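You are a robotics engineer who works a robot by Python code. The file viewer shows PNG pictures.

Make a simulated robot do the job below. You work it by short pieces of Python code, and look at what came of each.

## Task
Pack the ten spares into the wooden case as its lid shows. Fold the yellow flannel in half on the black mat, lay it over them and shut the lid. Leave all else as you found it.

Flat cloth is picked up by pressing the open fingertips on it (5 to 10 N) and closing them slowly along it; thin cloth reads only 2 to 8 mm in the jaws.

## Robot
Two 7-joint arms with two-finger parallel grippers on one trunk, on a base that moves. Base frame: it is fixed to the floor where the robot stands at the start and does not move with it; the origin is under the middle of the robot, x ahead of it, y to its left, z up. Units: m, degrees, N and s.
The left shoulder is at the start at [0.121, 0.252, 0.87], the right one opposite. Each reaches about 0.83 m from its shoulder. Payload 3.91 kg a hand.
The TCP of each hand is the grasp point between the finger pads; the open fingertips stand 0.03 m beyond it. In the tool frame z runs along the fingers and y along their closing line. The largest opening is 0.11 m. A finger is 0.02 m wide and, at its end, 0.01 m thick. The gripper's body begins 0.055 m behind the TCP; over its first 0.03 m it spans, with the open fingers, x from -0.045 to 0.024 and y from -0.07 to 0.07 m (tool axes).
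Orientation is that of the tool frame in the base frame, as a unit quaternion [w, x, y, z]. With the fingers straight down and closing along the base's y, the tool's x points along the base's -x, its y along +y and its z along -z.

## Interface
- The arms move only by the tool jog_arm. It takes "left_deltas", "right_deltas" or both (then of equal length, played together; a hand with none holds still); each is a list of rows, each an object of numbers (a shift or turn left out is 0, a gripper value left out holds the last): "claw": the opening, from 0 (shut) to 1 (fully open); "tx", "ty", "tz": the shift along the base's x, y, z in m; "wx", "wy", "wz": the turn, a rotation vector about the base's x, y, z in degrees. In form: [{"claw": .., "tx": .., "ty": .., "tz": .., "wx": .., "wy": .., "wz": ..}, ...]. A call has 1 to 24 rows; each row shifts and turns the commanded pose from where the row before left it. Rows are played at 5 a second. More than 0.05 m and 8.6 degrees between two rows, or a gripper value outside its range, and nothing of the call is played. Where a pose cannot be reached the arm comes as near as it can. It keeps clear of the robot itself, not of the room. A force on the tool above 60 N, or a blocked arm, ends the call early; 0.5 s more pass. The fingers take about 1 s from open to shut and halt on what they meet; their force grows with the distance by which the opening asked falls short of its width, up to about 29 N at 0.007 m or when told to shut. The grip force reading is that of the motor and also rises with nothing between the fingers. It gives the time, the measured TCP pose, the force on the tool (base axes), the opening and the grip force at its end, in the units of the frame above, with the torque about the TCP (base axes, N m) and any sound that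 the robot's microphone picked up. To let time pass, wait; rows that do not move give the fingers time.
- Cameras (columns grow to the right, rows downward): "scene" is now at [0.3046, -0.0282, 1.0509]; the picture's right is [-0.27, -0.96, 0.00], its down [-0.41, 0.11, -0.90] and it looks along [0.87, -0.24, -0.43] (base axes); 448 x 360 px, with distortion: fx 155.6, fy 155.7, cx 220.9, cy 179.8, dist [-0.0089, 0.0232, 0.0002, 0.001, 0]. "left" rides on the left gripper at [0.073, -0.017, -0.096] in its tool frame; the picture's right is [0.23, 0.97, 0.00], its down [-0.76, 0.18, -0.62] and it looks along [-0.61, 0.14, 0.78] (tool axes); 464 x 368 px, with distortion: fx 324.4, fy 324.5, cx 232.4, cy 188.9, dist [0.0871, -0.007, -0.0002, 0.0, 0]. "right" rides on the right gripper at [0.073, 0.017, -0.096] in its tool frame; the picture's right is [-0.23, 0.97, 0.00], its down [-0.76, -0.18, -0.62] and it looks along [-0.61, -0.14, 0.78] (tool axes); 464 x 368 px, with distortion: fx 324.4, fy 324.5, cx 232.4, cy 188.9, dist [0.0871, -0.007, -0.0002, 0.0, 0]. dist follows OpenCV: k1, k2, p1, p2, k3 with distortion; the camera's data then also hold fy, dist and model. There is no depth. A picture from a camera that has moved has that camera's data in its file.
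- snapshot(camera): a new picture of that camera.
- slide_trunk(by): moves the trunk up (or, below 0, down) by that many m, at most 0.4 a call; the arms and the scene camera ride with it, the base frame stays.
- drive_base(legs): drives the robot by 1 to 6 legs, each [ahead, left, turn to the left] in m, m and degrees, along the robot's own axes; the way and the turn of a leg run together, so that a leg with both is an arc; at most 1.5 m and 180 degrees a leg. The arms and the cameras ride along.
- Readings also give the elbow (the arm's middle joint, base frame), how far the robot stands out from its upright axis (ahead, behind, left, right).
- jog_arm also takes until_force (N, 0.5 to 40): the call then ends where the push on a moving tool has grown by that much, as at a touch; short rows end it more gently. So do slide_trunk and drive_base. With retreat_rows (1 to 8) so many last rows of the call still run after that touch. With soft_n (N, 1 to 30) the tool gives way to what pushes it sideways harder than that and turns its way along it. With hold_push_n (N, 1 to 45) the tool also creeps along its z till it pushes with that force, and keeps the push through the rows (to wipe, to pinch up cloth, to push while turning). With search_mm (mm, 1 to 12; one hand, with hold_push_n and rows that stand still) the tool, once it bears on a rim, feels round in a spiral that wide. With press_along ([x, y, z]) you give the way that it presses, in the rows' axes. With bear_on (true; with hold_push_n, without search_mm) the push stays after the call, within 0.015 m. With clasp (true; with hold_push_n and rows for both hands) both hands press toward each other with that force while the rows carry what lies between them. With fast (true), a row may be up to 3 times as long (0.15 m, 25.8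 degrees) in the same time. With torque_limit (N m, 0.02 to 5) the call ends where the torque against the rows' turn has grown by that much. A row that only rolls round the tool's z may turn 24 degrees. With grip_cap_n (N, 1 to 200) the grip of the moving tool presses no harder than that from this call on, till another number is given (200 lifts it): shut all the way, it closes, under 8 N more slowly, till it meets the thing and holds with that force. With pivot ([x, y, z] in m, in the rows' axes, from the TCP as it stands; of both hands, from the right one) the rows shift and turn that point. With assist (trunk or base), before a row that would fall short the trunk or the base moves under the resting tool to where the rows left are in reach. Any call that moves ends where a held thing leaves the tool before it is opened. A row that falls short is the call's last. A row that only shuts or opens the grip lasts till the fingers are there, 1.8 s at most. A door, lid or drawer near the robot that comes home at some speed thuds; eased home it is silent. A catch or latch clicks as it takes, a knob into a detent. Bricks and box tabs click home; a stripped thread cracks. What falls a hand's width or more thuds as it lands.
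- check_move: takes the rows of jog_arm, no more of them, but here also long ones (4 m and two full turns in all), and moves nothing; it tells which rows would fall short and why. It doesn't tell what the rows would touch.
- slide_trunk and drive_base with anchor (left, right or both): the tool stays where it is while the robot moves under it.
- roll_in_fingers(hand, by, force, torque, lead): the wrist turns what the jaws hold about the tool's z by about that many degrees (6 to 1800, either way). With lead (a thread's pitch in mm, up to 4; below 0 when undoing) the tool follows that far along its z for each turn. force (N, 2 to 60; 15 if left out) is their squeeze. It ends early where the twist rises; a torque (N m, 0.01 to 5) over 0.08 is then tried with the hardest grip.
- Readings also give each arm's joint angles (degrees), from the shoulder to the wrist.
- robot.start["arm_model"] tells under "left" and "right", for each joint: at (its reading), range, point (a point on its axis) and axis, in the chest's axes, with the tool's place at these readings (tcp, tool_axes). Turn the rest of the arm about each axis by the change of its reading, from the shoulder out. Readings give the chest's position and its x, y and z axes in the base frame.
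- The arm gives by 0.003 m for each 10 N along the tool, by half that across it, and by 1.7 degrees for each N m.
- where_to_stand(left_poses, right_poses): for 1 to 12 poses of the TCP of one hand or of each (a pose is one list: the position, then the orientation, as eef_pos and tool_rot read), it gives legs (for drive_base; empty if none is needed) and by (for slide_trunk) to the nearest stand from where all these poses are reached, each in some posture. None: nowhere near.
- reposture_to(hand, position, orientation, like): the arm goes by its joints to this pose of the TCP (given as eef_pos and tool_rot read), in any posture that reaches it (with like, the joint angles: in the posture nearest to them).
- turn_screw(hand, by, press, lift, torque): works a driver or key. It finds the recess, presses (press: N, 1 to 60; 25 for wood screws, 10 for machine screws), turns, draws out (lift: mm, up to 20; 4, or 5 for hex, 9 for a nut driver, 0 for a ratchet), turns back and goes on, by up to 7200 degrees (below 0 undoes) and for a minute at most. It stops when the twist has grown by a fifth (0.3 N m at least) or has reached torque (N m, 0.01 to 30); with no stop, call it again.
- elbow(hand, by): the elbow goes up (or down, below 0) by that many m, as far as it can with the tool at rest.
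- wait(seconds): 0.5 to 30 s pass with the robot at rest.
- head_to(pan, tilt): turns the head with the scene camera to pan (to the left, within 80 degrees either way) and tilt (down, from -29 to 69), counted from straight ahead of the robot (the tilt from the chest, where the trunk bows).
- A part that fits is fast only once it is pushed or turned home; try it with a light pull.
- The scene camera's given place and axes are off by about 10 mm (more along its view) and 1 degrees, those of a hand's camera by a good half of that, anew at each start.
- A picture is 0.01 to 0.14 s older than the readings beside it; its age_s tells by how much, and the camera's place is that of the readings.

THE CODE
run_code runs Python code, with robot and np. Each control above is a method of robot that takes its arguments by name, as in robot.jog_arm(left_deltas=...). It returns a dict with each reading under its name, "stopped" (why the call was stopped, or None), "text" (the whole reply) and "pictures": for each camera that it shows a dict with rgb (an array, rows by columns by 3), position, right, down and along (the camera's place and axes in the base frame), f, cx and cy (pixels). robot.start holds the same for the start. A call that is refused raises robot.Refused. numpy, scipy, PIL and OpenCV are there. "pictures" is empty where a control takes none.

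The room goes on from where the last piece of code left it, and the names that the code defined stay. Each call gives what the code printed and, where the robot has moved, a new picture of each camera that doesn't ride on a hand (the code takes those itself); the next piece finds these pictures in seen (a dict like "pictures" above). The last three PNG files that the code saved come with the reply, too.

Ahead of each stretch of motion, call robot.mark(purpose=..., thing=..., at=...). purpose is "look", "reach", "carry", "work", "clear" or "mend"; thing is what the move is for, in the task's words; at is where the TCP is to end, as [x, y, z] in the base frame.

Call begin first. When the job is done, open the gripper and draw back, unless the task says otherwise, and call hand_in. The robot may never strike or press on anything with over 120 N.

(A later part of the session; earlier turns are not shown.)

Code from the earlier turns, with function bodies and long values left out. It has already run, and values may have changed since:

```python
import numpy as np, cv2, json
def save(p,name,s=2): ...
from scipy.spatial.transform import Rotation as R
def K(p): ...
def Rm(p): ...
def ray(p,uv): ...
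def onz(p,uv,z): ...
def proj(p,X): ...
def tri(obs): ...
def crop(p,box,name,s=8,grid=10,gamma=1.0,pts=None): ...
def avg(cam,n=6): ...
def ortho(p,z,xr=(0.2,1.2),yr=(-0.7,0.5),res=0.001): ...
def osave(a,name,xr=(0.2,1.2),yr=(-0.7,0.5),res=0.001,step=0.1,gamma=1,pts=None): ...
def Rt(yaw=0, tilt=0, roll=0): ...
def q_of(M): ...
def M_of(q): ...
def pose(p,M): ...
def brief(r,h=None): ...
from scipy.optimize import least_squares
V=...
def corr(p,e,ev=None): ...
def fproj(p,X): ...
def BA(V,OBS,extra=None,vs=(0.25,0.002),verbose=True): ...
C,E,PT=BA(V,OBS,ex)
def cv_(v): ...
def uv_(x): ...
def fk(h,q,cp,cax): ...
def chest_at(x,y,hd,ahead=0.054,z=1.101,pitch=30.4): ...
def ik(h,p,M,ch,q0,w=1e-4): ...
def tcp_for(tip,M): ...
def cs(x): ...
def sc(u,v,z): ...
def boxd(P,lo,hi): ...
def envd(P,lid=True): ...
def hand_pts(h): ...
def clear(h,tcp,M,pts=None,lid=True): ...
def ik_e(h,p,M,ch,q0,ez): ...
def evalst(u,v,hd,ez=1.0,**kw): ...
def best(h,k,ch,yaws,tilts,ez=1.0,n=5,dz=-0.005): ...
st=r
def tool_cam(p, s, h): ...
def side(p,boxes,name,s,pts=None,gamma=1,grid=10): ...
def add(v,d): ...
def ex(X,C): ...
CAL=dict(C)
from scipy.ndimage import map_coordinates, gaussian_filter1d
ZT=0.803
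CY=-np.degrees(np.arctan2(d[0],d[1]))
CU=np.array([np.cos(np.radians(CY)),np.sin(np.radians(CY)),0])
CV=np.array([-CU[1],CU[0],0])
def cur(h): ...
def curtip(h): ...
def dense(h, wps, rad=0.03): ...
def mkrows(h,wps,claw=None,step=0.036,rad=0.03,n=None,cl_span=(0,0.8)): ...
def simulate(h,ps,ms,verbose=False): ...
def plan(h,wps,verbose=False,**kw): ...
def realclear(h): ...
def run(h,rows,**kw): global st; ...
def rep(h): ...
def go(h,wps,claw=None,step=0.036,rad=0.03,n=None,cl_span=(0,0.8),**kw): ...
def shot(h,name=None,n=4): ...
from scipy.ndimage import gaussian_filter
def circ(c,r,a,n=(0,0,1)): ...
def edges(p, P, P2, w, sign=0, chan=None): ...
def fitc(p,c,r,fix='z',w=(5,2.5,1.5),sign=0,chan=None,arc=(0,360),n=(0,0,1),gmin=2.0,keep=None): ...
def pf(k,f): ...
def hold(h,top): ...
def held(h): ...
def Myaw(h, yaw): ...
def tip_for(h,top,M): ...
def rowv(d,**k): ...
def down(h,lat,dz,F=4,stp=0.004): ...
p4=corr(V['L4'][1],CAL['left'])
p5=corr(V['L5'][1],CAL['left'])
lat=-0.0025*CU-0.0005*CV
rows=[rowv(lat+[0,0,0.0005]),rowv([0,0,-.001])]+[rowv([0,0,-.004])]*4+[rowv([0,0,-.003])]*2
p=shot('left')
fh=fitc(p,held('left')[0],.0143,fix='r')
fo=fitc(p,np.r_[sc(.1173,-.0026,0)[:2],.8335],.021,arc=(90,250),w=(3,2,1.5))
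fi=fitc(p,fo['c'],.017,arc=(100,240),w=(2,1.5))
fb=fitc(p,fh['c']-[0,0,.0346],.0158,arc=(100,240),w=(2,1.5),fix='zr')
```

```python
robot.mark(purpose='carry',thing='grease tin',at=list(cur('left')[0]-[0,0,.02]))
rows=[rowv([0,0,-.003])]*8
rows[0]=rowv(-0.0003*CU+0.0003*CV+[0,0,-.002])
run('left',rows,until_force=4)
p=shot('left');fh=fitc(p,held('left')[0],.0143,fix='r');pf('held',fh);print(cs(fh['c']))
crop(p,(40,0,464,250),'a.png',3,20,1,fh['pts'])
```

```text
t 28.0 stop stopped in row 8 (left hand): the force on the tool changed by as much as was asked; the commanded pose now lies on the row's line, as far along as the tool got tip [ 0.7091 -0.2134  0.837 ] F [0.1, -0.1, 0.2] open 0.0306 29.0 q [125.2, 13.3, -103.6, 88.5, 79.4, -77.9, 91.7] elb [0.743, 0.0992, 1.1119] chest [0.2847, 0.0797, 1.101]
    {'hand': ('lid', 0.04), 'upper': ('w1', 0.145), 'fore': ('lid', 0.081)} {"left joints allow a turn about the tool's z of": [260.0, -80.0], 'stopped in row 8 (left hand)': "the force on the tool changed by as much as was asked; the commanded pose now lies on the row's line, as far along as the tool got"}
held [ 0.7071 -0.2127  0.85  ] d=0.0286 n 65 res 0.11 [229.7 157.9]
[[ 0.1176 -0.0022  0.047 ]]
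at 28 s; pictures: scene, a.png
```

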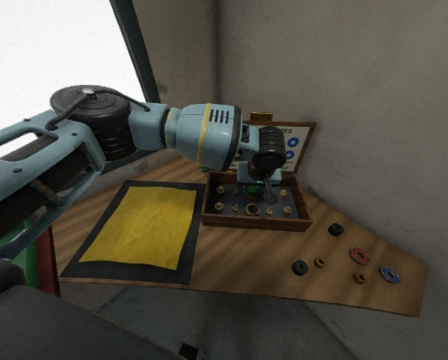

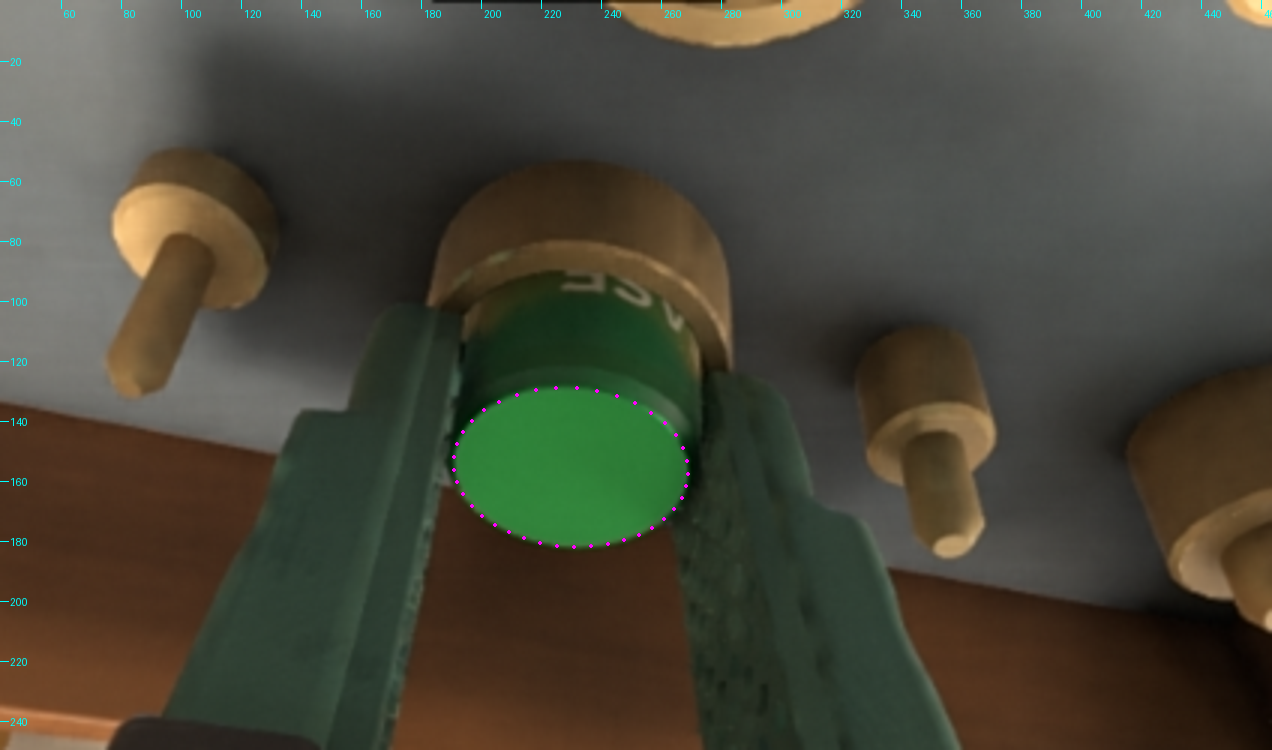

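```python
Mg=Rt(-102,32);top=PT['tinF']+[0,0,.002];g=top+[0,0,-.005]+.006*Mg[:,2];pre=g-0.055*Mg[:,2]+[0,0,0.005]
t0=curtip('left');z=cur('left')[1][:,2]
wps=[(t0-0.05*z+[0,0,0.01],cur('left')[1]),(sc(0.085,0.12,0.115),Rt(-45,20)),(sc(0.14,0.235,0.10),Rt(-80,27)),(pre,Mg)]
rows=plan('left',wps,True,claw=0.5,rad=0.04,cl_span=(0.1,0.6))
print(clear('left',tcp_for(g,Mg),Mg))
```

```text
0 [ 0.702 -0.21   0.866] [ 125.   13. -104.   88.   79.  -78.   92.] 0.0 [0.74 0.1  1.11] {'hand': ('lid', 0.04), 'upper': ('w1', 0.145), 'fore': ('lid', 0.082), 'fing': ('lid', 0.049)}
1 [ 0.698 -0.208  0.884] [ 127.   14. -102.   90.   81.  -80.   92.] 0.0 [0.74 0.1  1.12] {'hand': ('lid', 0.047), 'upper': ('w1', 0.144), 'fore': ('ltab', 0.089), 'fing': ('lid', 0.047)}
2 [ 0.693 -0.201  0.914] [ 130.   15. -101.   93.   83.  -82.   92.] 0.0 [0.75 0.11 1.14] {'hand': ('lid', 0.059), 'upper': ('w1', 0.139), 'fore': ('ltab', 0.101), 'fing': ('lid', 0.057)}
3 [ 0.697 -0.176  0.929] [ 132.   20. -100.   99.   83.  -82.   89.] 0.0 [0.76 0.14 1.15] {'hand': ('lid', 0.064), 'upper': ('w1', 0.119), 'fore': ('ltab', 0.114), 'fing': ('lid', 0.063)}
4 [ 0.705 -0.143  0.935] [ 133.   27. -100.  107.   82.  -80.   85.] 0.0 [0.77 0.17 1.15] {'hand': ('lid', 0.067), 'upper': ('w1', 0.093), 'fore': ('w1', 0.093), 'fing': ('lid', 0.068)}
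5 [ 0.713 -0.11   0.941] [ 134.   34. -100.  114.   80.  -79.   80.] 0.0 [0.78 0.22 1.15] {'hand': ('lid', 0.069), 'upper': ('w1', 0.07), 'fore': ('w1', 0.07), 'fing': ('lid', 0.071)}
6 [ 0.726 -0.08   0.944] [ 134.   41. -100.  119.   79.  -77.   72.] 0.0 [0.78 0.26 1.15] {'hand': ('lid', 0.074), 'upper': ('w1', 0.052), 'fore': ('w1', 0.052), 'fing': ('lid', 0.07)}
7 [ 0.744 -0.06   0.942] [ 134.   47. -101.  121.   79.  -73.   62.] 0.0 [0.78 0.29 1.14] {'hand': ('lid', 0.073), 'upper': ('w1', 0.039), 'fore': ('w1', 0.039), 'fing': ('lid', 0.062)}
8 [ 0.764 -0.043  0.939] [ 133.   53. -101.  121.   79.  -70.   49.] 0.0 [0.78 0.33 1.14] {'hand': ('lid', 0.072), 'upper': ('w1', 0.03), 'fore': ('w1', 0.03), 'fing': ('lid', 0.06)}
9 [ 0.784 -0.025  0.936] [ 132.   58. -101.  120.   81.  -66.   36.] 0.0 [0.77 0.36 1.13] {'hand': ('lid', 0.079), 'upper': ('w1', 0.025), 'fore': ('w1', 0.025), 'fing': ('lid', 0.064)}
10 [ 0.805 -0.009  0.933] [ 131.   63. -101.  118.   85.  -62.   22.] 0.0 [0.77 0.38 1.12] {'hand': ('lid', 0.086), 'upper': ('w1', 0.023), 'fore': ('w1', 0.023), 'fing': ('lid', 0.072)}
11 [ 0.826 -0.001  0.928] [ 130.   65. -100.  114.   90.  -60.    7.] 0.0 [0.76 0.39 1.11] {'hand': ('lid', 0.09), 'upper': ('w1', 0.022), 'fore': ('w1', 0.022), 'fing': ('lid', 0.075)}
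12 [ 0.851 -0.015  0.921] [127.  62. -99. 105.  96. -58.  -8.] 0.0 [0.77 0.37 1.11] {'hand': ('w1', 0.074), 'upper': ('w1', 0.022), 'fore': ('w1', 0.022), 'fing': ('lid', 0.06)}
13 [ 0.876 -0.035  0.914] [124.  58. -97.  95. 103. -58. -22.] 0.0 [0.78 0.35 1.1 ] {'hand': ('w1', 0.049), 'upper': ('w1', 0.023), 'fore': ('w1', 0.023), 'fing': ('lid', 0.048)}
14 [ 0.895 -0.05   0.908] [121.  54. -95.  87. 108. -59. -34.] 0.0 [0.78 0.33 1.09] {'hand': ('w1', 0.028), 'upper': ('w1', 0.027), 'fore': ('w1', 0.027), 'fing': ('lid', 0.044)}
15 [ 0.904 -0.057  0.905] [120.  52. -94.  82. 110. -60. -39.] 0.0 [0.79 0.32 1.09] {'hand': ('w1', 0.018), 'upper': ('w1', 0.029), 'fore': ('w1', 0.021), 'fing': ('lid', 0.045)}
rows 15 {'hand': ('w1', 0.018, 15), 'upper': ('w1', 0.022, 11), 'fore': ('w1', 0.021, 15), 'fing': ('lid', 0.044, 14)} [120.  52. -94.  82. 110. -60. -39.] [0.785 0.316 1.087]
every row is in reach
{'hand': ('lid', 0.021)}
at 28 s; pictures: scene
```

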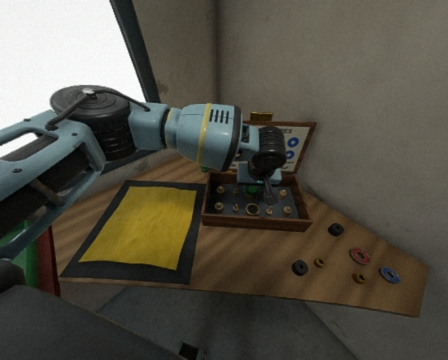

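```python
Mg=Rt(-100,32);g=top+[0,0,-.005]+.006*Mg[:,2];pre=g-0.036*Mg[:,2]+[0,0,0.018]
wps[-1]=(pre,Mg)
robot.mark(purpose='clear',thing='grease tin',at=list(t0-0.08*z))
run('left',[{'claw':0.40}])
rows=plan('left',wps,claw=0.5,rad=0.04,cl_span=(0.2,0.6))
robot.mark(purpose='reach',thing='grease tin behind the lid',at=list(tcp_for(g,Mg)))
run('left',rows)
p=shot('left','L6');crop(p,(0,0,464,368),'a.png',3,20,1,fproj(p,np.array(list(PT.values()))))
```

```text
t 28.6 stop None tip [ 0.7091 -0.2133  0.8369] F [0.0, -0.1, 0.0] open 0.0436 0.1 q [125.2, 13.3, -103.6, 88.6, 79.4, -77.9, 91.7] elb [0.743, 0.0992, 1.1119] chest [0.2847, 0.0796, 1.101]
    {'hand': ('lid', 0.041), 'upper': ('w1', 0.145), 'fore': ('lid', 0.082)} {'left_mean force': [-0.01, -0.03, 0.1], 'right_mean force': [-0.12, -0.16, -0.05], "left joints allow a turn about the tool's z of": [260.0, -80.0]}
rows 15 {'hand': ('w1', 0.027, 15), 'upper': ('w1', 0.022, 11), 'fore': ('w1', 0.022, 11), 'fing': ('lid', 0.032, 14)} [120.  51. -94.  83. 108. -58. -36.] [0.786 0.31  1.087]
every row is in reach
t 31.9 stop None tip [ 0.8973 -0.0837  0.8764] F [-0.1, 0.6, -0.2] open 0.0536 0.0 q [120.0, 50.6, -94.8, 82.1, 109.2, -58.3, -36.6] elb [0.7858, 0.3079, 1.0889] chest [0.2843, 0.0797, 1.1033]
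    {'hand': ('w1', 0.026), 'upper': ('w1', 0.031), 'fore': ('w1', 0.03)} {"left joints allow a turn about the tool's z of": [130.0, -230.0]}
at 32 s; pictures: scene, a.png
```

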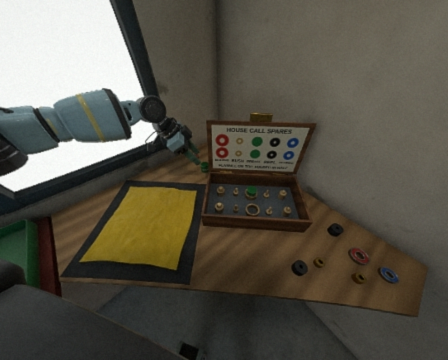

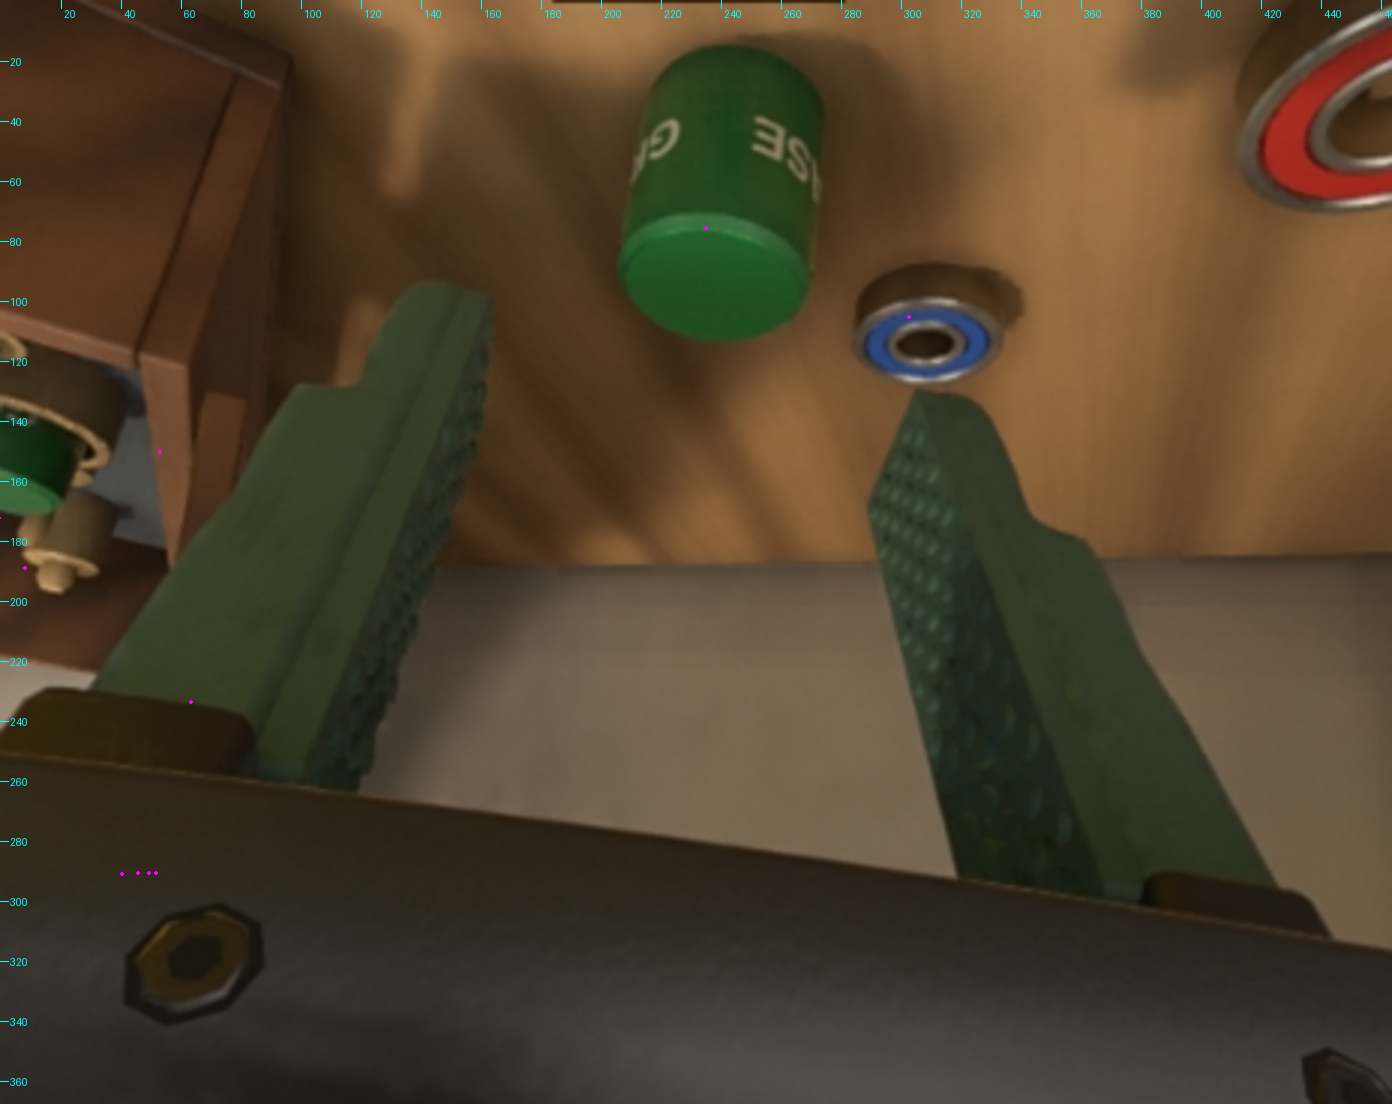

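```python
def fitm(p,c,circles,w=(4,2.5,1.5),fixz=False,n=(0,0,1),gmin=1.5):
    # circles: list of (offset3, r, arc, sign, chan); fits one translation
    c=np.array(c,float)
    for ww in w:
        D=[]
        for cc in circles:
            off,r,arc=cc[:3];sign=cc[3] if len(cc)>3 else 0;chan=cc[4] if len(cc)>4 else None
            a=np.radians(np.linspace(arc[0],arc[1],max(16,int((arc[1]-arc[0])/6)),endpoint=False))
            e,g,nn=edges(p,circ(c+off,r,a,n),circ(c+off,r*1.05,a,n),ww,sign,chan);m=g>max(gmin,.25*np.median(g));D.append((np.array(off),r,a,e,nn,m))
        un=(lambda x:np.r_[x,c[2]]) if fixz else (lambda x:x)
        s=least_squares(lambda x:np.concatenate([((fproj(p,circ(un(x)+off,r,a,n))-e)*nn).sum(1)[m] for off,r,a,e,nn,m in D]),c[:2] if fixz else c,x_scale=.001,loss='cauchy',f_scale=.4);c=un(s.x)
    return dict(c=c,r=circles[0][1],n=int((abs(s.fun)<.6).sum()),rms=float(np.median(abs(s.fun))),pts=np.concatenate([fproj(p,circ(c+off,r,a,n)) for off,r,a,e,nn,m in D]),uv=fproj(p,c)[0])
def TIN(yaw): return [((0,0,0),.0143,(0,360)),((0,0,-.0346),.0158,(yaw+110,yaw+250))]
f=fitm(p,onz(p,(238,95),.840),TIN(-100));pf('tin',f);print(p['position'])
fb=fitc(p,onz(p,(308.3,114),.813),.0128,w=(2,1.5),chan=(-1,0,1),sign=-1);pf('blue seal out',fb)
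fb2=fitc(p,fb['c'],.016,w=(2,1.5));pf('blue out',fb2)
fb3=fitc(p,fb['c'],.006,w=(2,1.5));pf('blue in',fb3)
crop(p,(190,0,350,140),'a.png',7,10,.7,np.concatenate([a['pts'] for a in(f,fb,fb2,fb3)]))
```

```text
tin [ 0.8969 -0.1071  0.8417] d=0.0286 n 68 res 0.24 [236.8  96.5]
[0.9025 0.0289 0.9404]
blue seal out [ 0.9435 -0.1574  0.813 ] d=0.0260 n 72 res 0.10 [308.1 114.5]
blue out [ 0.9433 -0.1568  0.813 ] d=0.0324 n 58 res 0.12 [308.1 114. ]
blue in [ 0.9433 -0.1572  0.813 ] d=0.0120 n 71 res 0.11 [308.  114.4]
at 32 s; pictures: a.png
```

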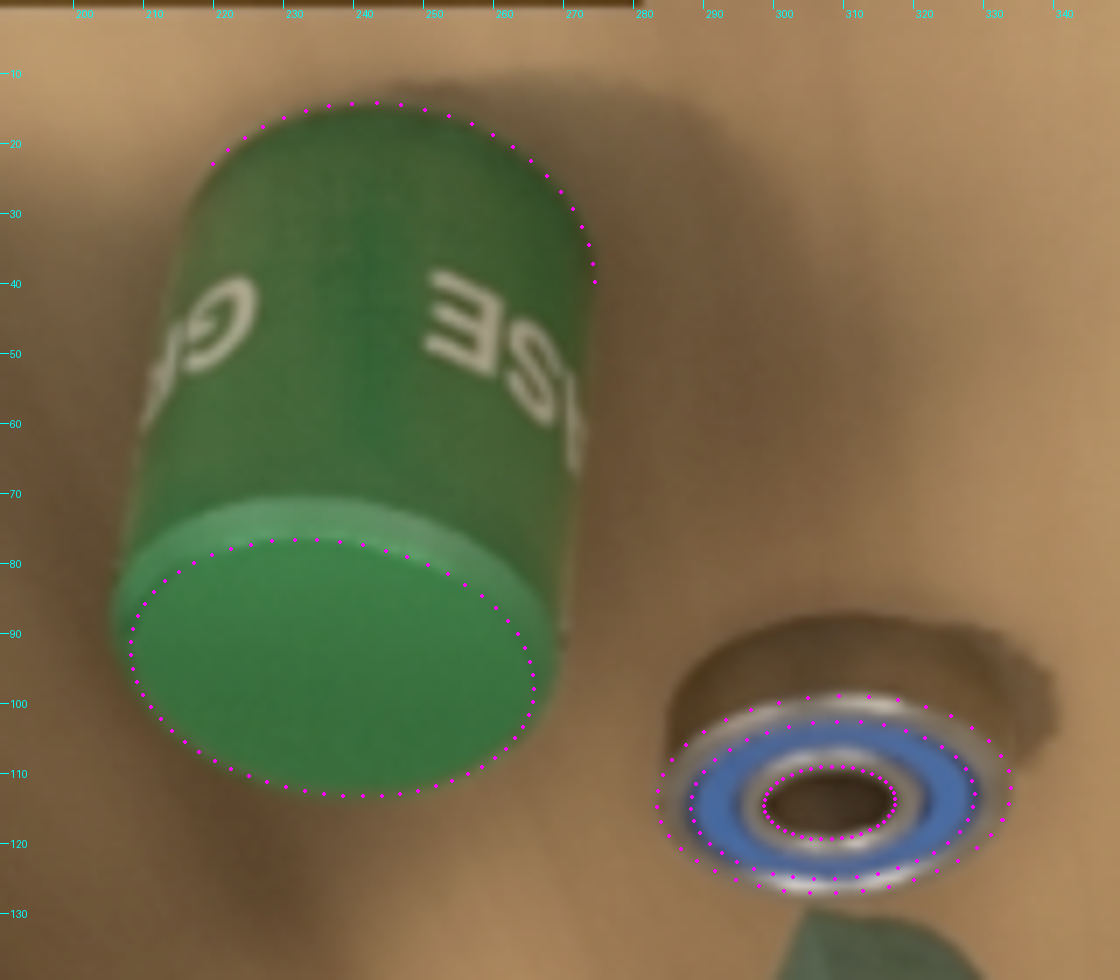

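```python
top=f['c'];zt=top[2]-.0346
print('case back-left top corner',cs(onz(p,(62.3,121.7),zt+.061)),'bottom',cs(onz(p,(97.3,18.5),zt)),'tin',cs(top))
for yaw,tl in((-100,32),(-105,32),(-100,36),(-105,35),(-110,33)):
    Mg=Rt(yaw,tl);g=top+[0,0,-.005]+.005*Mg[:,2];q,e,pts=ik('left',tcp_for(g,Mg),Mg,(st['chest position'],st['chest axes']),np.array(st['left_joint angles']))
    P,r_=hand_pts('left');D=envd(P@Mg.T+tcp_for(g,Mg));print(yaw,tl,clear('left',tcp_for(g,Mg),Mg,pts),(D['w1']-r_).min().round(3),(D['lid']-r_).min().round(3))
```

```text
case back-left top corner [[0.1755 0.1414 0.0651]] bottom [[0.1764 0.1427 0.0041]] tin [[0.2468 0.1724 0.0387]]
-100 32 {'hand': ('lid', 0.011), 'upper': ('w1', 0.039), 'fore': ('w1', 0.039)} 0.038 0.011
-105 32 {'hand': ('lid', 0.017), 'upper': ('w1', 0.042), 'fore': ('w1', 0.033)} 0.03 0.017
-100 36 {'hand': ('lid', 0.017), 'upper': ('w1', 0.037), 'fore': ('w1', 0.035)} 0.032 0.017
-105 35 {'hand': ('lid', 0.022), 'upper': ('w1', 0.04), 'fore': ('w1', 0.027)} 0.024 0.022
-110 33 {'hand': ('w1', 0.02), 'upper': ('w1', 0.044), 'fore': ('w1', 0.023)} 0.02 0.024
at 32 s; pictures: none, as the robot has not moved
```

```python
Mg=Rt(-102,33);g=top+[0,0,-.005]+.0055*Mg[:,2]
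rows,ps,ms=mkrows('left',[(g,Mg)],claw=0.45,n=4)
robot.mark(purpose='reach',thing='grease tin behind the lid',at=list(ps[-1]))
run('left',rows+[{'claw':0.0}])
p=shot('left');f=fitm(p,top,TIN(-102));pf('held',f)
crop(p,(100,0,380,260),'a.png',4,20,.8,f['pts'])
```

```text
t 33.5 stop None tip [ 0.8965 -0.1096  0.8327] F [0.1, 0.5, -0.5] open 0.0302 29.0 q [114.2, 45.9, -93.6, 76.6, 108.8, -54.6, -40.8] elb [0.787, 0.2809, 1.0648] chest [0.2842, 0.0799, 1.1034]
    {'hand': ('lid', 0.015), 'upper': ('w1', 0.04), 'fore': ('w1', 0.035)} {"left joints allow a turn about the tool's z of": [130.0, -240.0]}
held [ 0.8975 -0.1066  0.8414] d=0.0286 n 71 res 0.26 [230.7 151.6]
at 33 s; pictures: scene, a.png
```

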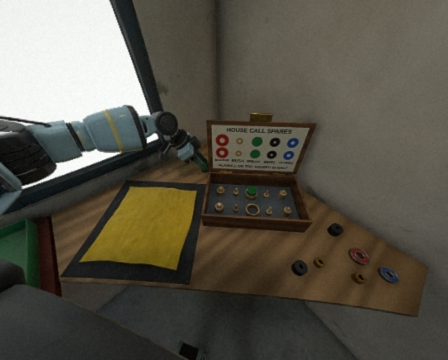

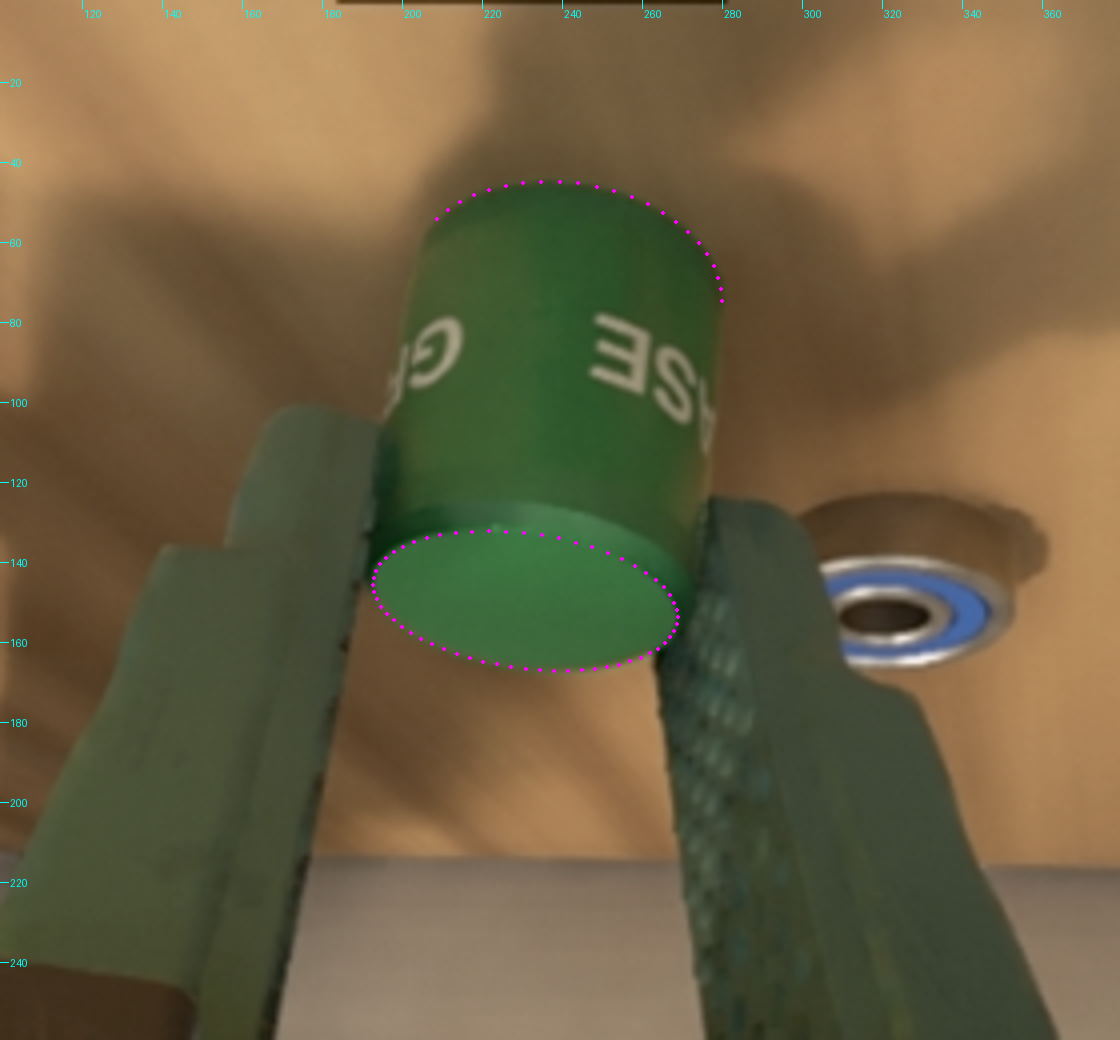

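```python
hold('left',f['c']);t0=curtip('left')
Mp=Myaw('left',-70);tgt=tip_for('left',sc(0.052,-0.0027,0.8335+0.025+0.0346-ZT),Mp)
wps=[(t0+[-0.012,0.03,0.04],Myaw('left',-100)),(sc(0.14,0.22,0.115),Myaw('left',-85)),(sc(0.06,0.08,0.12),Myaw('left',-73)),(tgt+[0,0,0.012],Mp),(tgt,Mp)]
rows=plan('left',wps,rad=0.035)
robot.mark(purpose='carry',thing='grease tin',at=list(tgt-0.03*Mp[:,2]))
run('left',rows)
p=shot('left','L7');crop(p,(0,0,464,368),'a.png',3,20,1,fproj(p,np.array([sc(u,v-0.0025,.047) for u in(.052,.1176) for v in np.arange(-2,3)*.0515])))
```

```text
rows 13 {'hand': ('lid', 0.015, 0), 'upper': ('w1', 0.022, 4), 'fore': ('w1', 0.022, 4), 'fing': ('lid', 0.028, 2)} [122.  28. -96. 119.  59. -69.  66.] [0.777 0.18  1.1  ]
every row is in reach
t 36.5 stop None tip [ 0.6474 -0.1887  0.8835] F [0.4, 0.3, -0.7] open 0.0302 29.0 q [125.4, 27.7, -100.4, 119.3, 59.1, -66.2, 68.7] elb [0.775, 0.1769, 1.117] chest [0.2844, 0.0801, 1.1047]
    {'hand': ('case', 0.077), 'upper': ('w1', 0.088), 'fore': ('w1', 0.088)} {"left joints allow a turn about the tool's z of": [280.0, -160.0]}
at 36 s; pictures: scene, a.png
```

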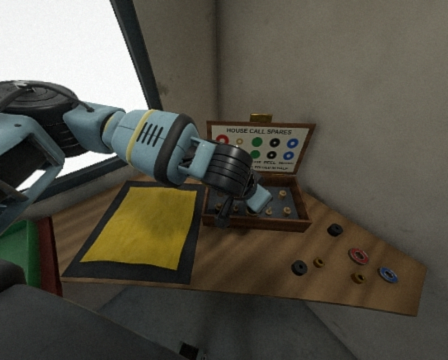

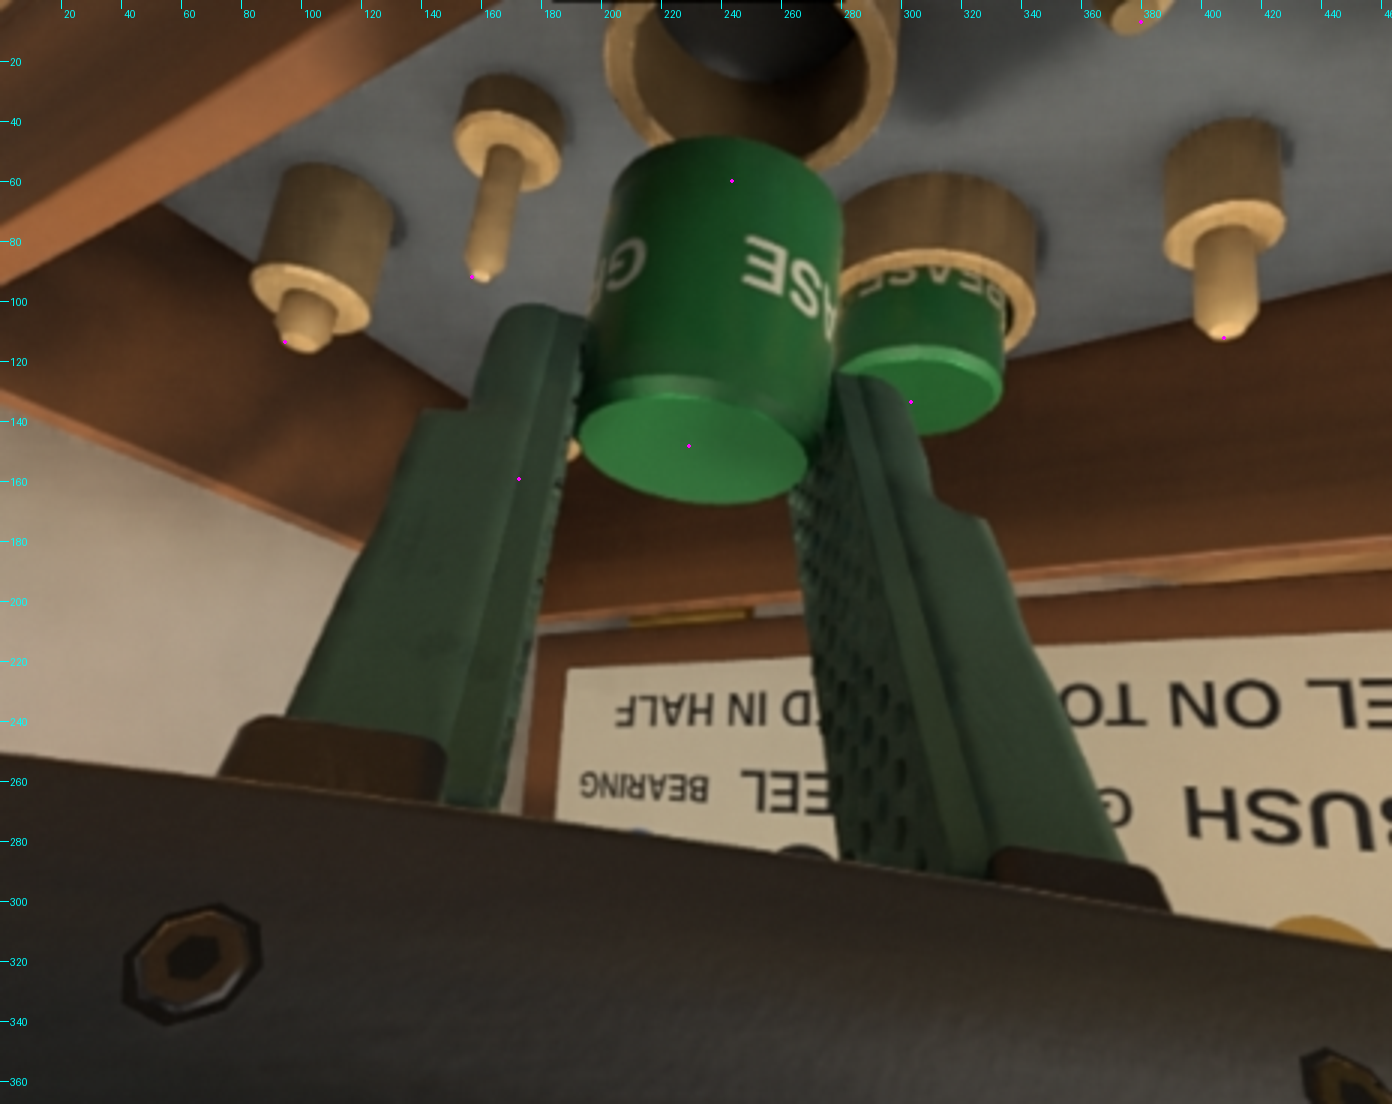

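```python
COL={'red':2,'bush':1,'cup':0,'reel':-1,'blue':-2}
CM=dict(pv=.0515,pu=.0656,red_t=.0058,red_r=.0135,red_z=-.0115,bush_t=.00235,bush_r=.0085,bush_z=-.0185,reel_t=.00145,reel_r=.0087,reel_z=-.026,blue_t=.0036,blue_r=.011,blue_z=-.0095,cup_i=.0169,cup_o=.0207,cup_z=-.0165)
FILLED={'cupB'}
PARTS={'cup':(.016,.0346),'red':(.021,.012),'blue':(.016,.010),'bush':(.0105,.018),'reel':(.016,.026)}
def slot(k,m=None):
    m=m or CM;return np.array([(.5 if k[-1]=='B' else -.5)*m['pu'],COL[k[:-1]]*m['pv'],0])
def case_circles(m,filled):
    L=[]
    for c in COL:
        for rw in 'FB':
            k=c+rw;s=slot(k,m)
            if c=='cup':
                L.append((k,'o',s+[0,0,m['cup_z']],m['cup_o']))
                if k not in filled: L.append((k,'i',s+[0,0,m['cup_z']],m['cup_i']))
            else:
                L.append((k,'t',s,m[c+'_t']))
                if k not in filled: L.append((k,'p',s+[0,0,m[c+'_z']],m[c+'_r']))
    return L
def hull(p,P,shape):
    M=np.array([p['right'],p['down'],p['along']]).T;c=(P-p['position'])@M
    P=P[(c[:,2]>.01)&(np.hypot(c[:,0],c[:,1])<2.2*c[:,2])];m=np.zeros(shape,np.uint8)
    if len(P)>2: cv2.fillConvexPoly(m,cv2.convexHull(fproj(p,P).round().astype(np.int32)),1)
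    return m
AA=np.linspace(0,2*np.pi,24,endpoint=False)
def handmask(h,p,part=None,s=None):
    s=s or st;tp=np.array(s[h+'_eef_pos']);M=M_of(s[h+'_tool_rot']);sh=p['rgb'].shape[:2];o=s[h+'_opening']/2;m=np.zeros(sh,np.uint8)
    for sg in(-1,1):
        for (za,zb,th) in((.03,.005,.0105),(.013,-.05,.016)):
            m|=hull(p,np.array([(x,sg*(o+y),z) for x in(-.0105,.0105) for y in(0,th) for z in(za,zb)])@M.T+tp,sh)
    poly=[(0,249),(464,315),(464,368),(0,368)] if h=='left' else [(0,300),(464,233),(464,368),(0,368)]
    cv2.fillConvexPoly(m,np.array(poly,np.int32),1)
    if part: 
        top,r,ht=part;m|=hull(p,np.r_[circ(top,r,AA),circ(top-[0,0,ht],r,AA)],sh)
    return cv2.dilate(m,np.ones((7,7),np.uint8))
def cpose(x): return x[:3],R.from_rotvec(x[3:6]).as_matrix()@R.from_euler('z',CY,degrees=True).as_matrix()
def occl(p,x,k,kind,P,m,filled):
    # is the sight line blocked by other pegs, parts or the case walls?
    t,Rc=cpose(x);o=(p['position']-t)@Rc;d=o-P;bad=np.zeros(len(P),bool)
    Q=P+d*((.0155-P[:,2])/d[:,2])[:,None];bad|=(abs(Q[:,0])>.0755)|(abs(Q[:,1])>.139)
    for c in COL:
        for rw in 'FB':
            kk=c+rw;s=slot(kk,m);cy=[]
            if c=='cup': cy=[(m['cup_o']+.001,-.035,m['cup_z'])] if kk!=k else []
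            else: cy=([(m[c+'_r']+.001,-.035,m[c+'_z'])] if kk!=k else [])+([(m[c+'_t']+.003,-.03,0.0005)] if not(kk==k and kind=='t') else [])
            if kk in filled and not(kk==k and kind=='t'): cy.append((PARTS[c][0]+.0012,-PARTS[c][1],.001))
            for r,z0,z1 in cy:
                for z in np.linspace(z0,z1,12):
                    Q=P+d*((z-P[:,2])/d[:,2])[:,None];bad|=(z>P[:,2])&(np.hypot(*(Q-s)[:,:2].T)<r)
    return bad
def case_samples(p,x,mask,m,filled):
    t,Rc=cpose(x);S=[]
    for i,(k,kind,c,r) in enumerate(case_circles(m,filled)):
        a=np.linspace(0,2*np.pi,16 if r<.003 else 40,endpoint=False);P=circ(c,r,a);Pw=P@Rc.T+t
        cc=(Pw-p['position'])@np.array([p['right'],p['down'],p['along']]).T
        if cc[:,2].min()<.02 or (np.hypot(cc[:,0],cc[:,1])/cc[:,2]).min()>1.0: continue
        uv=fproj(p,Pw);ok=(uv[:,0]>3)&(uv[:,0]<460)&(uv[:,1]>4)&(uv[:,1]<364)
        iu=np.clip(uv.round().astype(int),0,[463,367]);ok&=mask[iu[:,1],iu[:,0]]==0;ok&=~occl(p,x,k,kind,P,m,filled)
        if ok.sum()>3: S.append((i,a,ok))
    return S
def case_edges(p,x,S,m,filled,w):
    t,Rc=cpose(x);L=case_circles(m,filled);D=[]
    for i,a,ok in S:
        k,kind,c,r=L[i];e,g,nn=edges(p,circ(c,r,a)@Rc.T+t,circ(c,r*1.05,a)@Rc.T+t,min(w,1.5) if r<.003 else w);ok2=ok&(g>3)
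        D.append((i,a[ok2],e[ok2],nn[ok2]))
    return D
def case_res(p,x,D,m,filled):
    t,Rc=cpose(x);L=case_circles(m,filled)
    return np.concatenate([((fproj(p,circ(L[i][2],L[i][3],a)@Rc.T+t)-e)*nn).sum(1) for i,a,e,nn in D if len(a)])
def case_pts(p,x,S,m,filled):
    t,Rc=cpose(x);L=case_circles(m,filled);return np.concatenate([circ(L[i][2],L[i][3],a[ok])@Rc.T+t for i,a,ok in S])
def fitcase(p,x0,mask,filled=None,rng=.008,rsig=.4,m=None):
    m=m or CM;filled=FILLED if filled is None else filled;x=np.array(x0,float)
    S=case_samples(p,x,mask,m,filled);P=case_pts(p,x,S,m,filled)
    img=p['rgb'].astype(float);G=np.sqrt(sum(cv2.Sobel(gaussian_filter(img[...,k],.7),cv2.CV_64F,*d)**2 for k in range(3) for d in((1,0),(0,1))))/8
    G=gaussian_filter(np.minimum(G,15),.8);best=(-1,None)
    # coarse search in camera axes
    Mc=np.array([p['right'],p['down'],p['along']]).T
    if rng>0:
        for dz in np.arange(-rng,rng+1e-6,.002):
            for dx in np.arange(-rng,rng+1e-6,.0007):
                ds=np.array([(dx,dy,dz) for dy in np.arange(-rng,rng+1e-6,.0007)])@Mc.T
                uv=fproj(p,(P[None]+ds[:,None]).reshape(-1,3));sc_=map_coordinates(G,[uv[:,1],uv[:,0]],order=1).reshape(len(ds),-1).mean(1)
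                if sc_.max()>best[0]: best=(sc_.max(),ds[sc_.argmax()])
        x[:3]+=best[1]
    for w in(3,2,1.5):
        S=case_samples(p,x,mask,m,filled);D=case_edges(p,x,S,m,filled,w)
        s=least_squares(lambda x:np.r_[case_res(p,x,D,m,filled),x[3:]/np.radians(rsig)*2],x,x_scale=[.001]*3+[.01]*3,loss='soft_l1',f_scale=.3);x=s.x
    return dict(x=x,S=S,D=D,n=len(s.fun),inl=float((abs(s.fun)<.6).mean()),rms=float(np.median(abs(s.fun))),pts=fproj(p,case_pts(p,x,S,m,filled)))
def slotw(x,k,z=0): t,Rc=cpose(x);return Rc@(slot(k)+[0,0,z])+t
X0=np.r_[sc(.0848,-.0025,.047),0,0,0]
fh=fitm(p,held('left')[0],TIN(-70));pf('held',fh)
m7=handmask('left',p,(fh['c'],.016,.0346));F7=fitcase(p,X0,m7);print(F7['x'][:3],cs(F7['x'][:3]),np.degrees(F7['x'][3:]),F7['n'],F7['inl'],F7['rms'])
crop(p,(40,0,464,200),'a.png',3,20,1,np.r_[F7['pts'],fh['pts']])
m4=np.zeros((368,464),np.uint8);m4[60:,185:282]=1;m4[98:,130:330]=1
F4=fitcase(p4,X0,m4,set());F5=fitcase(p5,X0,m4,set())
for F in(F4,F5):print(F['x'][:3],cs(F['x'][:3]),np.degrees(F['x'][3:]),F['n'],F['inl'],F['rms'])
crop(p4,(0,0,464,150),'b.png',3,20,1,F4['pts']);crop(p5,(0,0,464,190),'c.png',3,20,1,F5['pts'])
```

```text
held [ 0.6463 -0.1852  0.8927] d=0.0286 n 63 res 0.27 [230.5 151.8]
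[ 0.6786 -0.2001  0.8482] [[ 0.0865 -0.0025  0.0452]] [-0.208  -0.4257  0.7339] 209 0.7511961722488039 0.45130793390015767
[ 0.6777 -0.2001  0.8486] [[ 0.0857 -0.0029  0.0456]] [ 0.0111 -0.4958  0.8112] 197 0.6700507614213198 0.36151586807801345
[ 0.6781 -0.1998  0.849 ] [[ 0.0859 -0.0025  0.046 ]] [-0.2662  0.0365  0.419 ] 122 0.6721311475409836 0.3889236500467827
at 36 s; pictures: a.png, b.png, c.png
```

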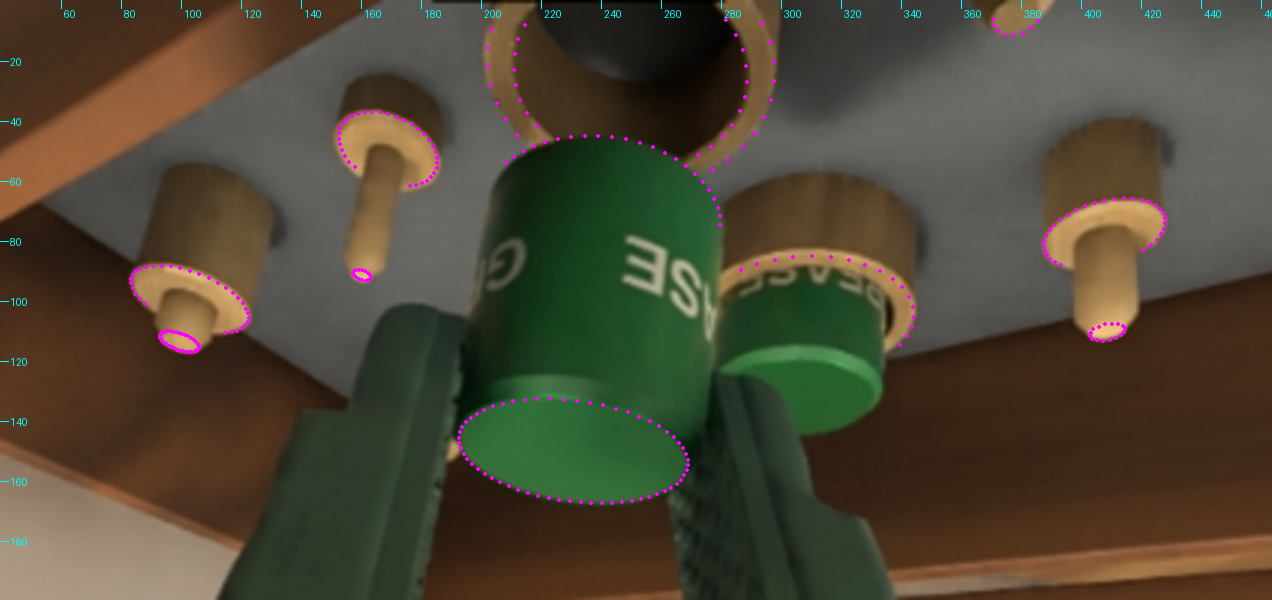

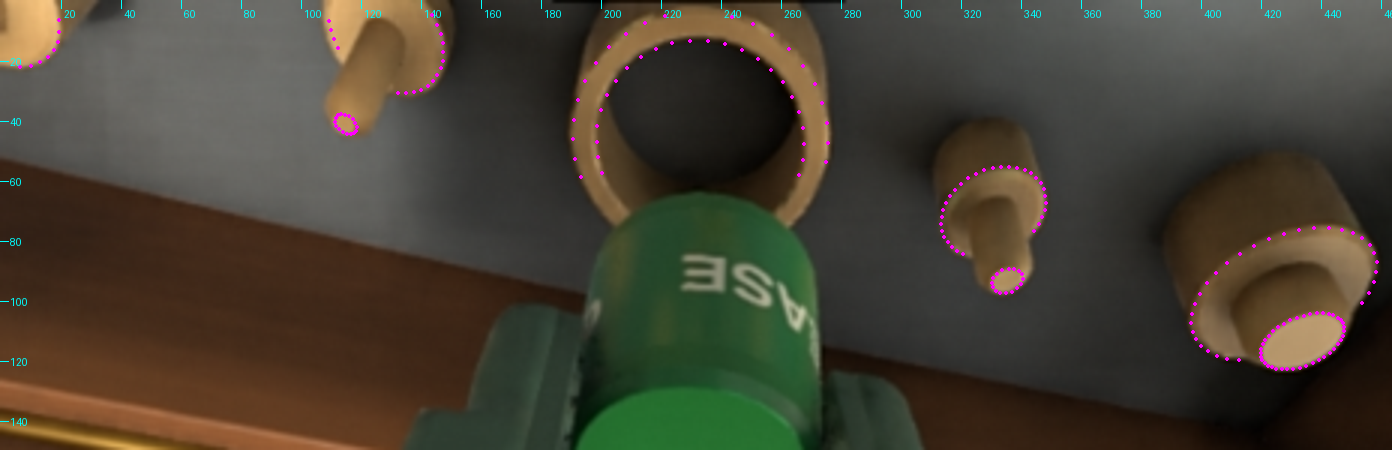

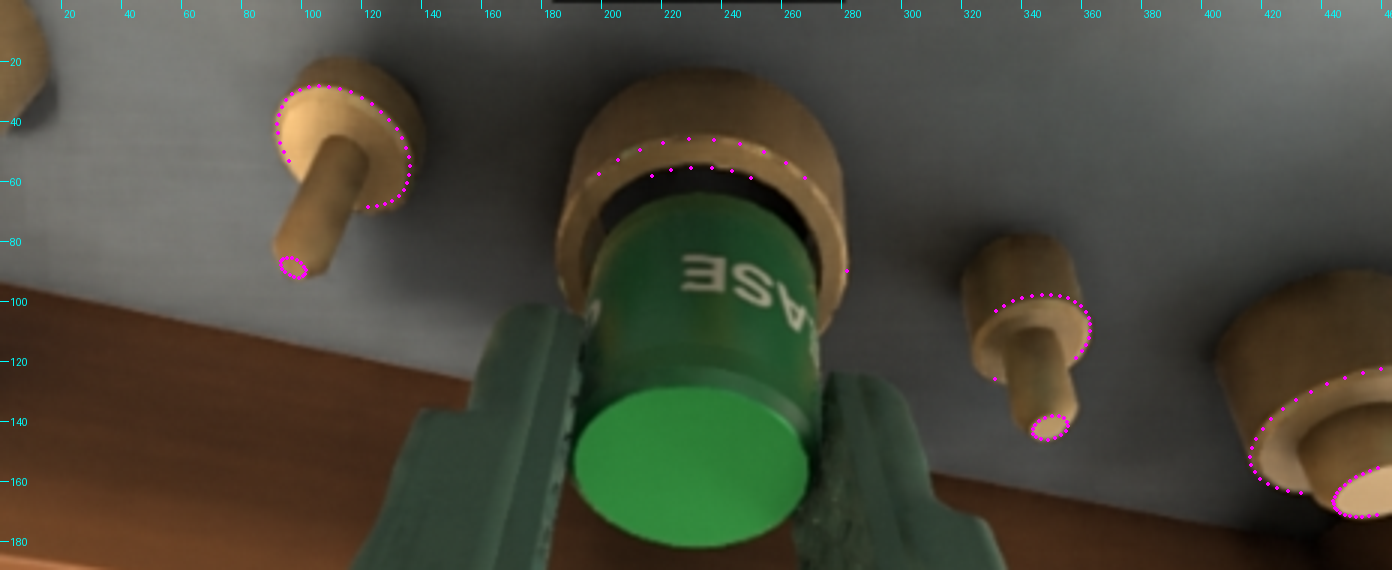

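```python
CV_=[dict(p=p4,F=F4,mask=m4,filled=set()),dict(p=p5,F=F5,mask=m4,filled=set()),dict(p=p,F=F7,mask=m7,filled={'cupB'})]
CM0=dict(CM)
def refine(CV_,ties=()):
    global CM
    ks=list(CM)
    for it in range(3):
        for c in CV_:
            c['F']['S']=case_samples(c['p'],c['F']['x'],c['mask'],CM,c['filled']);c['F']['D']=case_edges(c['p'],c['F']['x'],c['F']['S'],CM,c['filled'],2 if it<2 else 1.3)
        def f(z):
            m=dict(zip(ks,z[:len(ks)]));xs=z[len(ks):].reshape(-1,6)
            res=[case_res(c['p'],x,c['F']['D'],m,c['filled']) for c,x in zip(CV_,xs)]
            res+=[np.array([(m[k]-CM0[k])/(.0003 if k=='pv' else .002) for k in ks]),(xs[:,3:]/np.radians(.5)).ravel()]
            for a,b in ties: res.append((xs[a]-xs[b])/np.array([.0003]*3+[.002]*3))
            return np.concatenate(res)
        s=least_squares(f,np.r_[[CM[k] for k in ks],np.concatenate([c['F']['x'] for c in CV_])],x_scale=.001,loss='soft_l1',f_scale=.3)
        CM=dict(zip(ks,s.x[:len(ks)]))
        for c,x in zip(CV_,s.x[len(ks):].reshape(-1,6)): c['F']['x']=x
    print({k:round(float(v)*1000,2) for k,v in CM.items()},np.median(abs(s.fun)))
    for c in CV_: print(cs(c['F']['x'][:3]),np.degrees(c['F']['x'][3:]))
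refine(CV_,[(0,1)])
print('cupB in L5',cs(slotw(F5['x'],'cupB',CM['cup_z'])),'cupF now',cs(slotw(F7['x'],'cupF',CM['cup_z'])),'tin',cs(fh['c']))
```

```text
{'pv': 51.56, 'pu': 65.32, 'red_t': 5.8, 'red_r': 13.58, 'red_z': -12.05, 'bush_t': 2.36, 'bush_r': 8.44, 'bush_z': -17.94, 'reel_t': 1.44, 'reel_r': 9.25, 'reel_z': -25.87, 'blue_t': 3.41, 'blue_r': 11.2, 'blue_z': -9.96, 'cup_i': 16.99, 'cup_o': 21.02, 'cup_z': -17.49} 0.1078168785610746
[[ 0.0859 -0.0031  0.0458]] [ 0.1003 -0.2952  0.8338]
[[ 0.0866 -0.0029  0.0455]] [ 0.0688 -0.2855  0.8355]
[[ 0.0863 -0.0027  0.0452]] [-0.125  -0.3788  0.8869]
cupB in L5 [[ 0.1193 -0.0024  0.0281]] cupF now [[ 0.0538 -0.0032  0.0275]] tin [[ 0.0509 -0.0024  0.0897]]
at 36 s; pictures: none, as the robot has not moved
```

```python
def TIN(yaw): return [((0,0,0),.01455,(0,360)),((0,0,-.0352),.0161,(yaw+110,yaw+250))]
fh=fitm(p,fh['c'],TIN(-70));pf('held',fh)
XC=F7['x'].copy()
def offset(h,top,ht,k,z):
    # shift that puts the part's bottom centre on the slot axis at height z (rel. peg tips)
    return slotw(XC,k,z)-(np.array(top)-[0,0,ht])
d=offset('left',fh['c'],.0352,'cupF',CM['cup_z']+.003);print(d)
hold('left',fh['c'])
robot.mark(purpose='carry',thing='grease tin',at=list(cur('left')[0]+d-[0,0,.021]))
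run('left',[rowv(d*[.6,.6,.4]),rowv(d*[.4,.4,.4]),rowv(d*[0,0,.2])])
p=shot('left');fh=fitm(p,held('left')[0],TIN(-70));pf('held',fh)
mk=handmask('left',p,(fh['c'],.016,.0352));F=fitcase(p,XC,mk,rng=.002);XC=F['x'].copy();print(cs(XC[:3]),np.degrees(XC[3:]),F['n'],F['inl'],F['rms'])
d=offset('left',fh['c'],.0352,'cupF',CM['cup_z']);print('remaining',d*1000)
crop(p,(40,0,464,200),'a.png',3,20,1,np.r_[F['pts'],fh['pts']])
```

```text
held [ 0.6472 -0.187   0.8918] d=0.0291 n 61 res 0.29 [230.5 151.8]
[ 0.0013 -0.0002 -0.023 ]
t 37.4 stop None tip [ 0.6494 -0.1883  0.8607] F [-0.1, -0.1, -0.4] open 0.0302 28.8 q [122.7, 27.7, -101.7, 118.6, 55.7, -65.2, 69.1] elb [0.7758, 0.1761, 1.1022] chest [0.2844, 0.08, 1.1044]
    {'hand': ('case', 0.055), 'upper': ('w1', 0.087), 'fore': ('w1', 0.087)} {"left joints allow a turn about the tool's z of": [280.0, -170.0]}
held [ 0.6492 -0.1865  0.869 ] d=0.0291 n 64 res 0.30 [230.7 151.6]
[[ 0.0871 -0.0023  0.0445]] [-0.04   -0.3677  0.9493] 236 0.940677966101695 0.10737001506513741
remaining [ 0.2247 -0.6232 -4.0327]
at 37 s; pictures: scene, a.png
```

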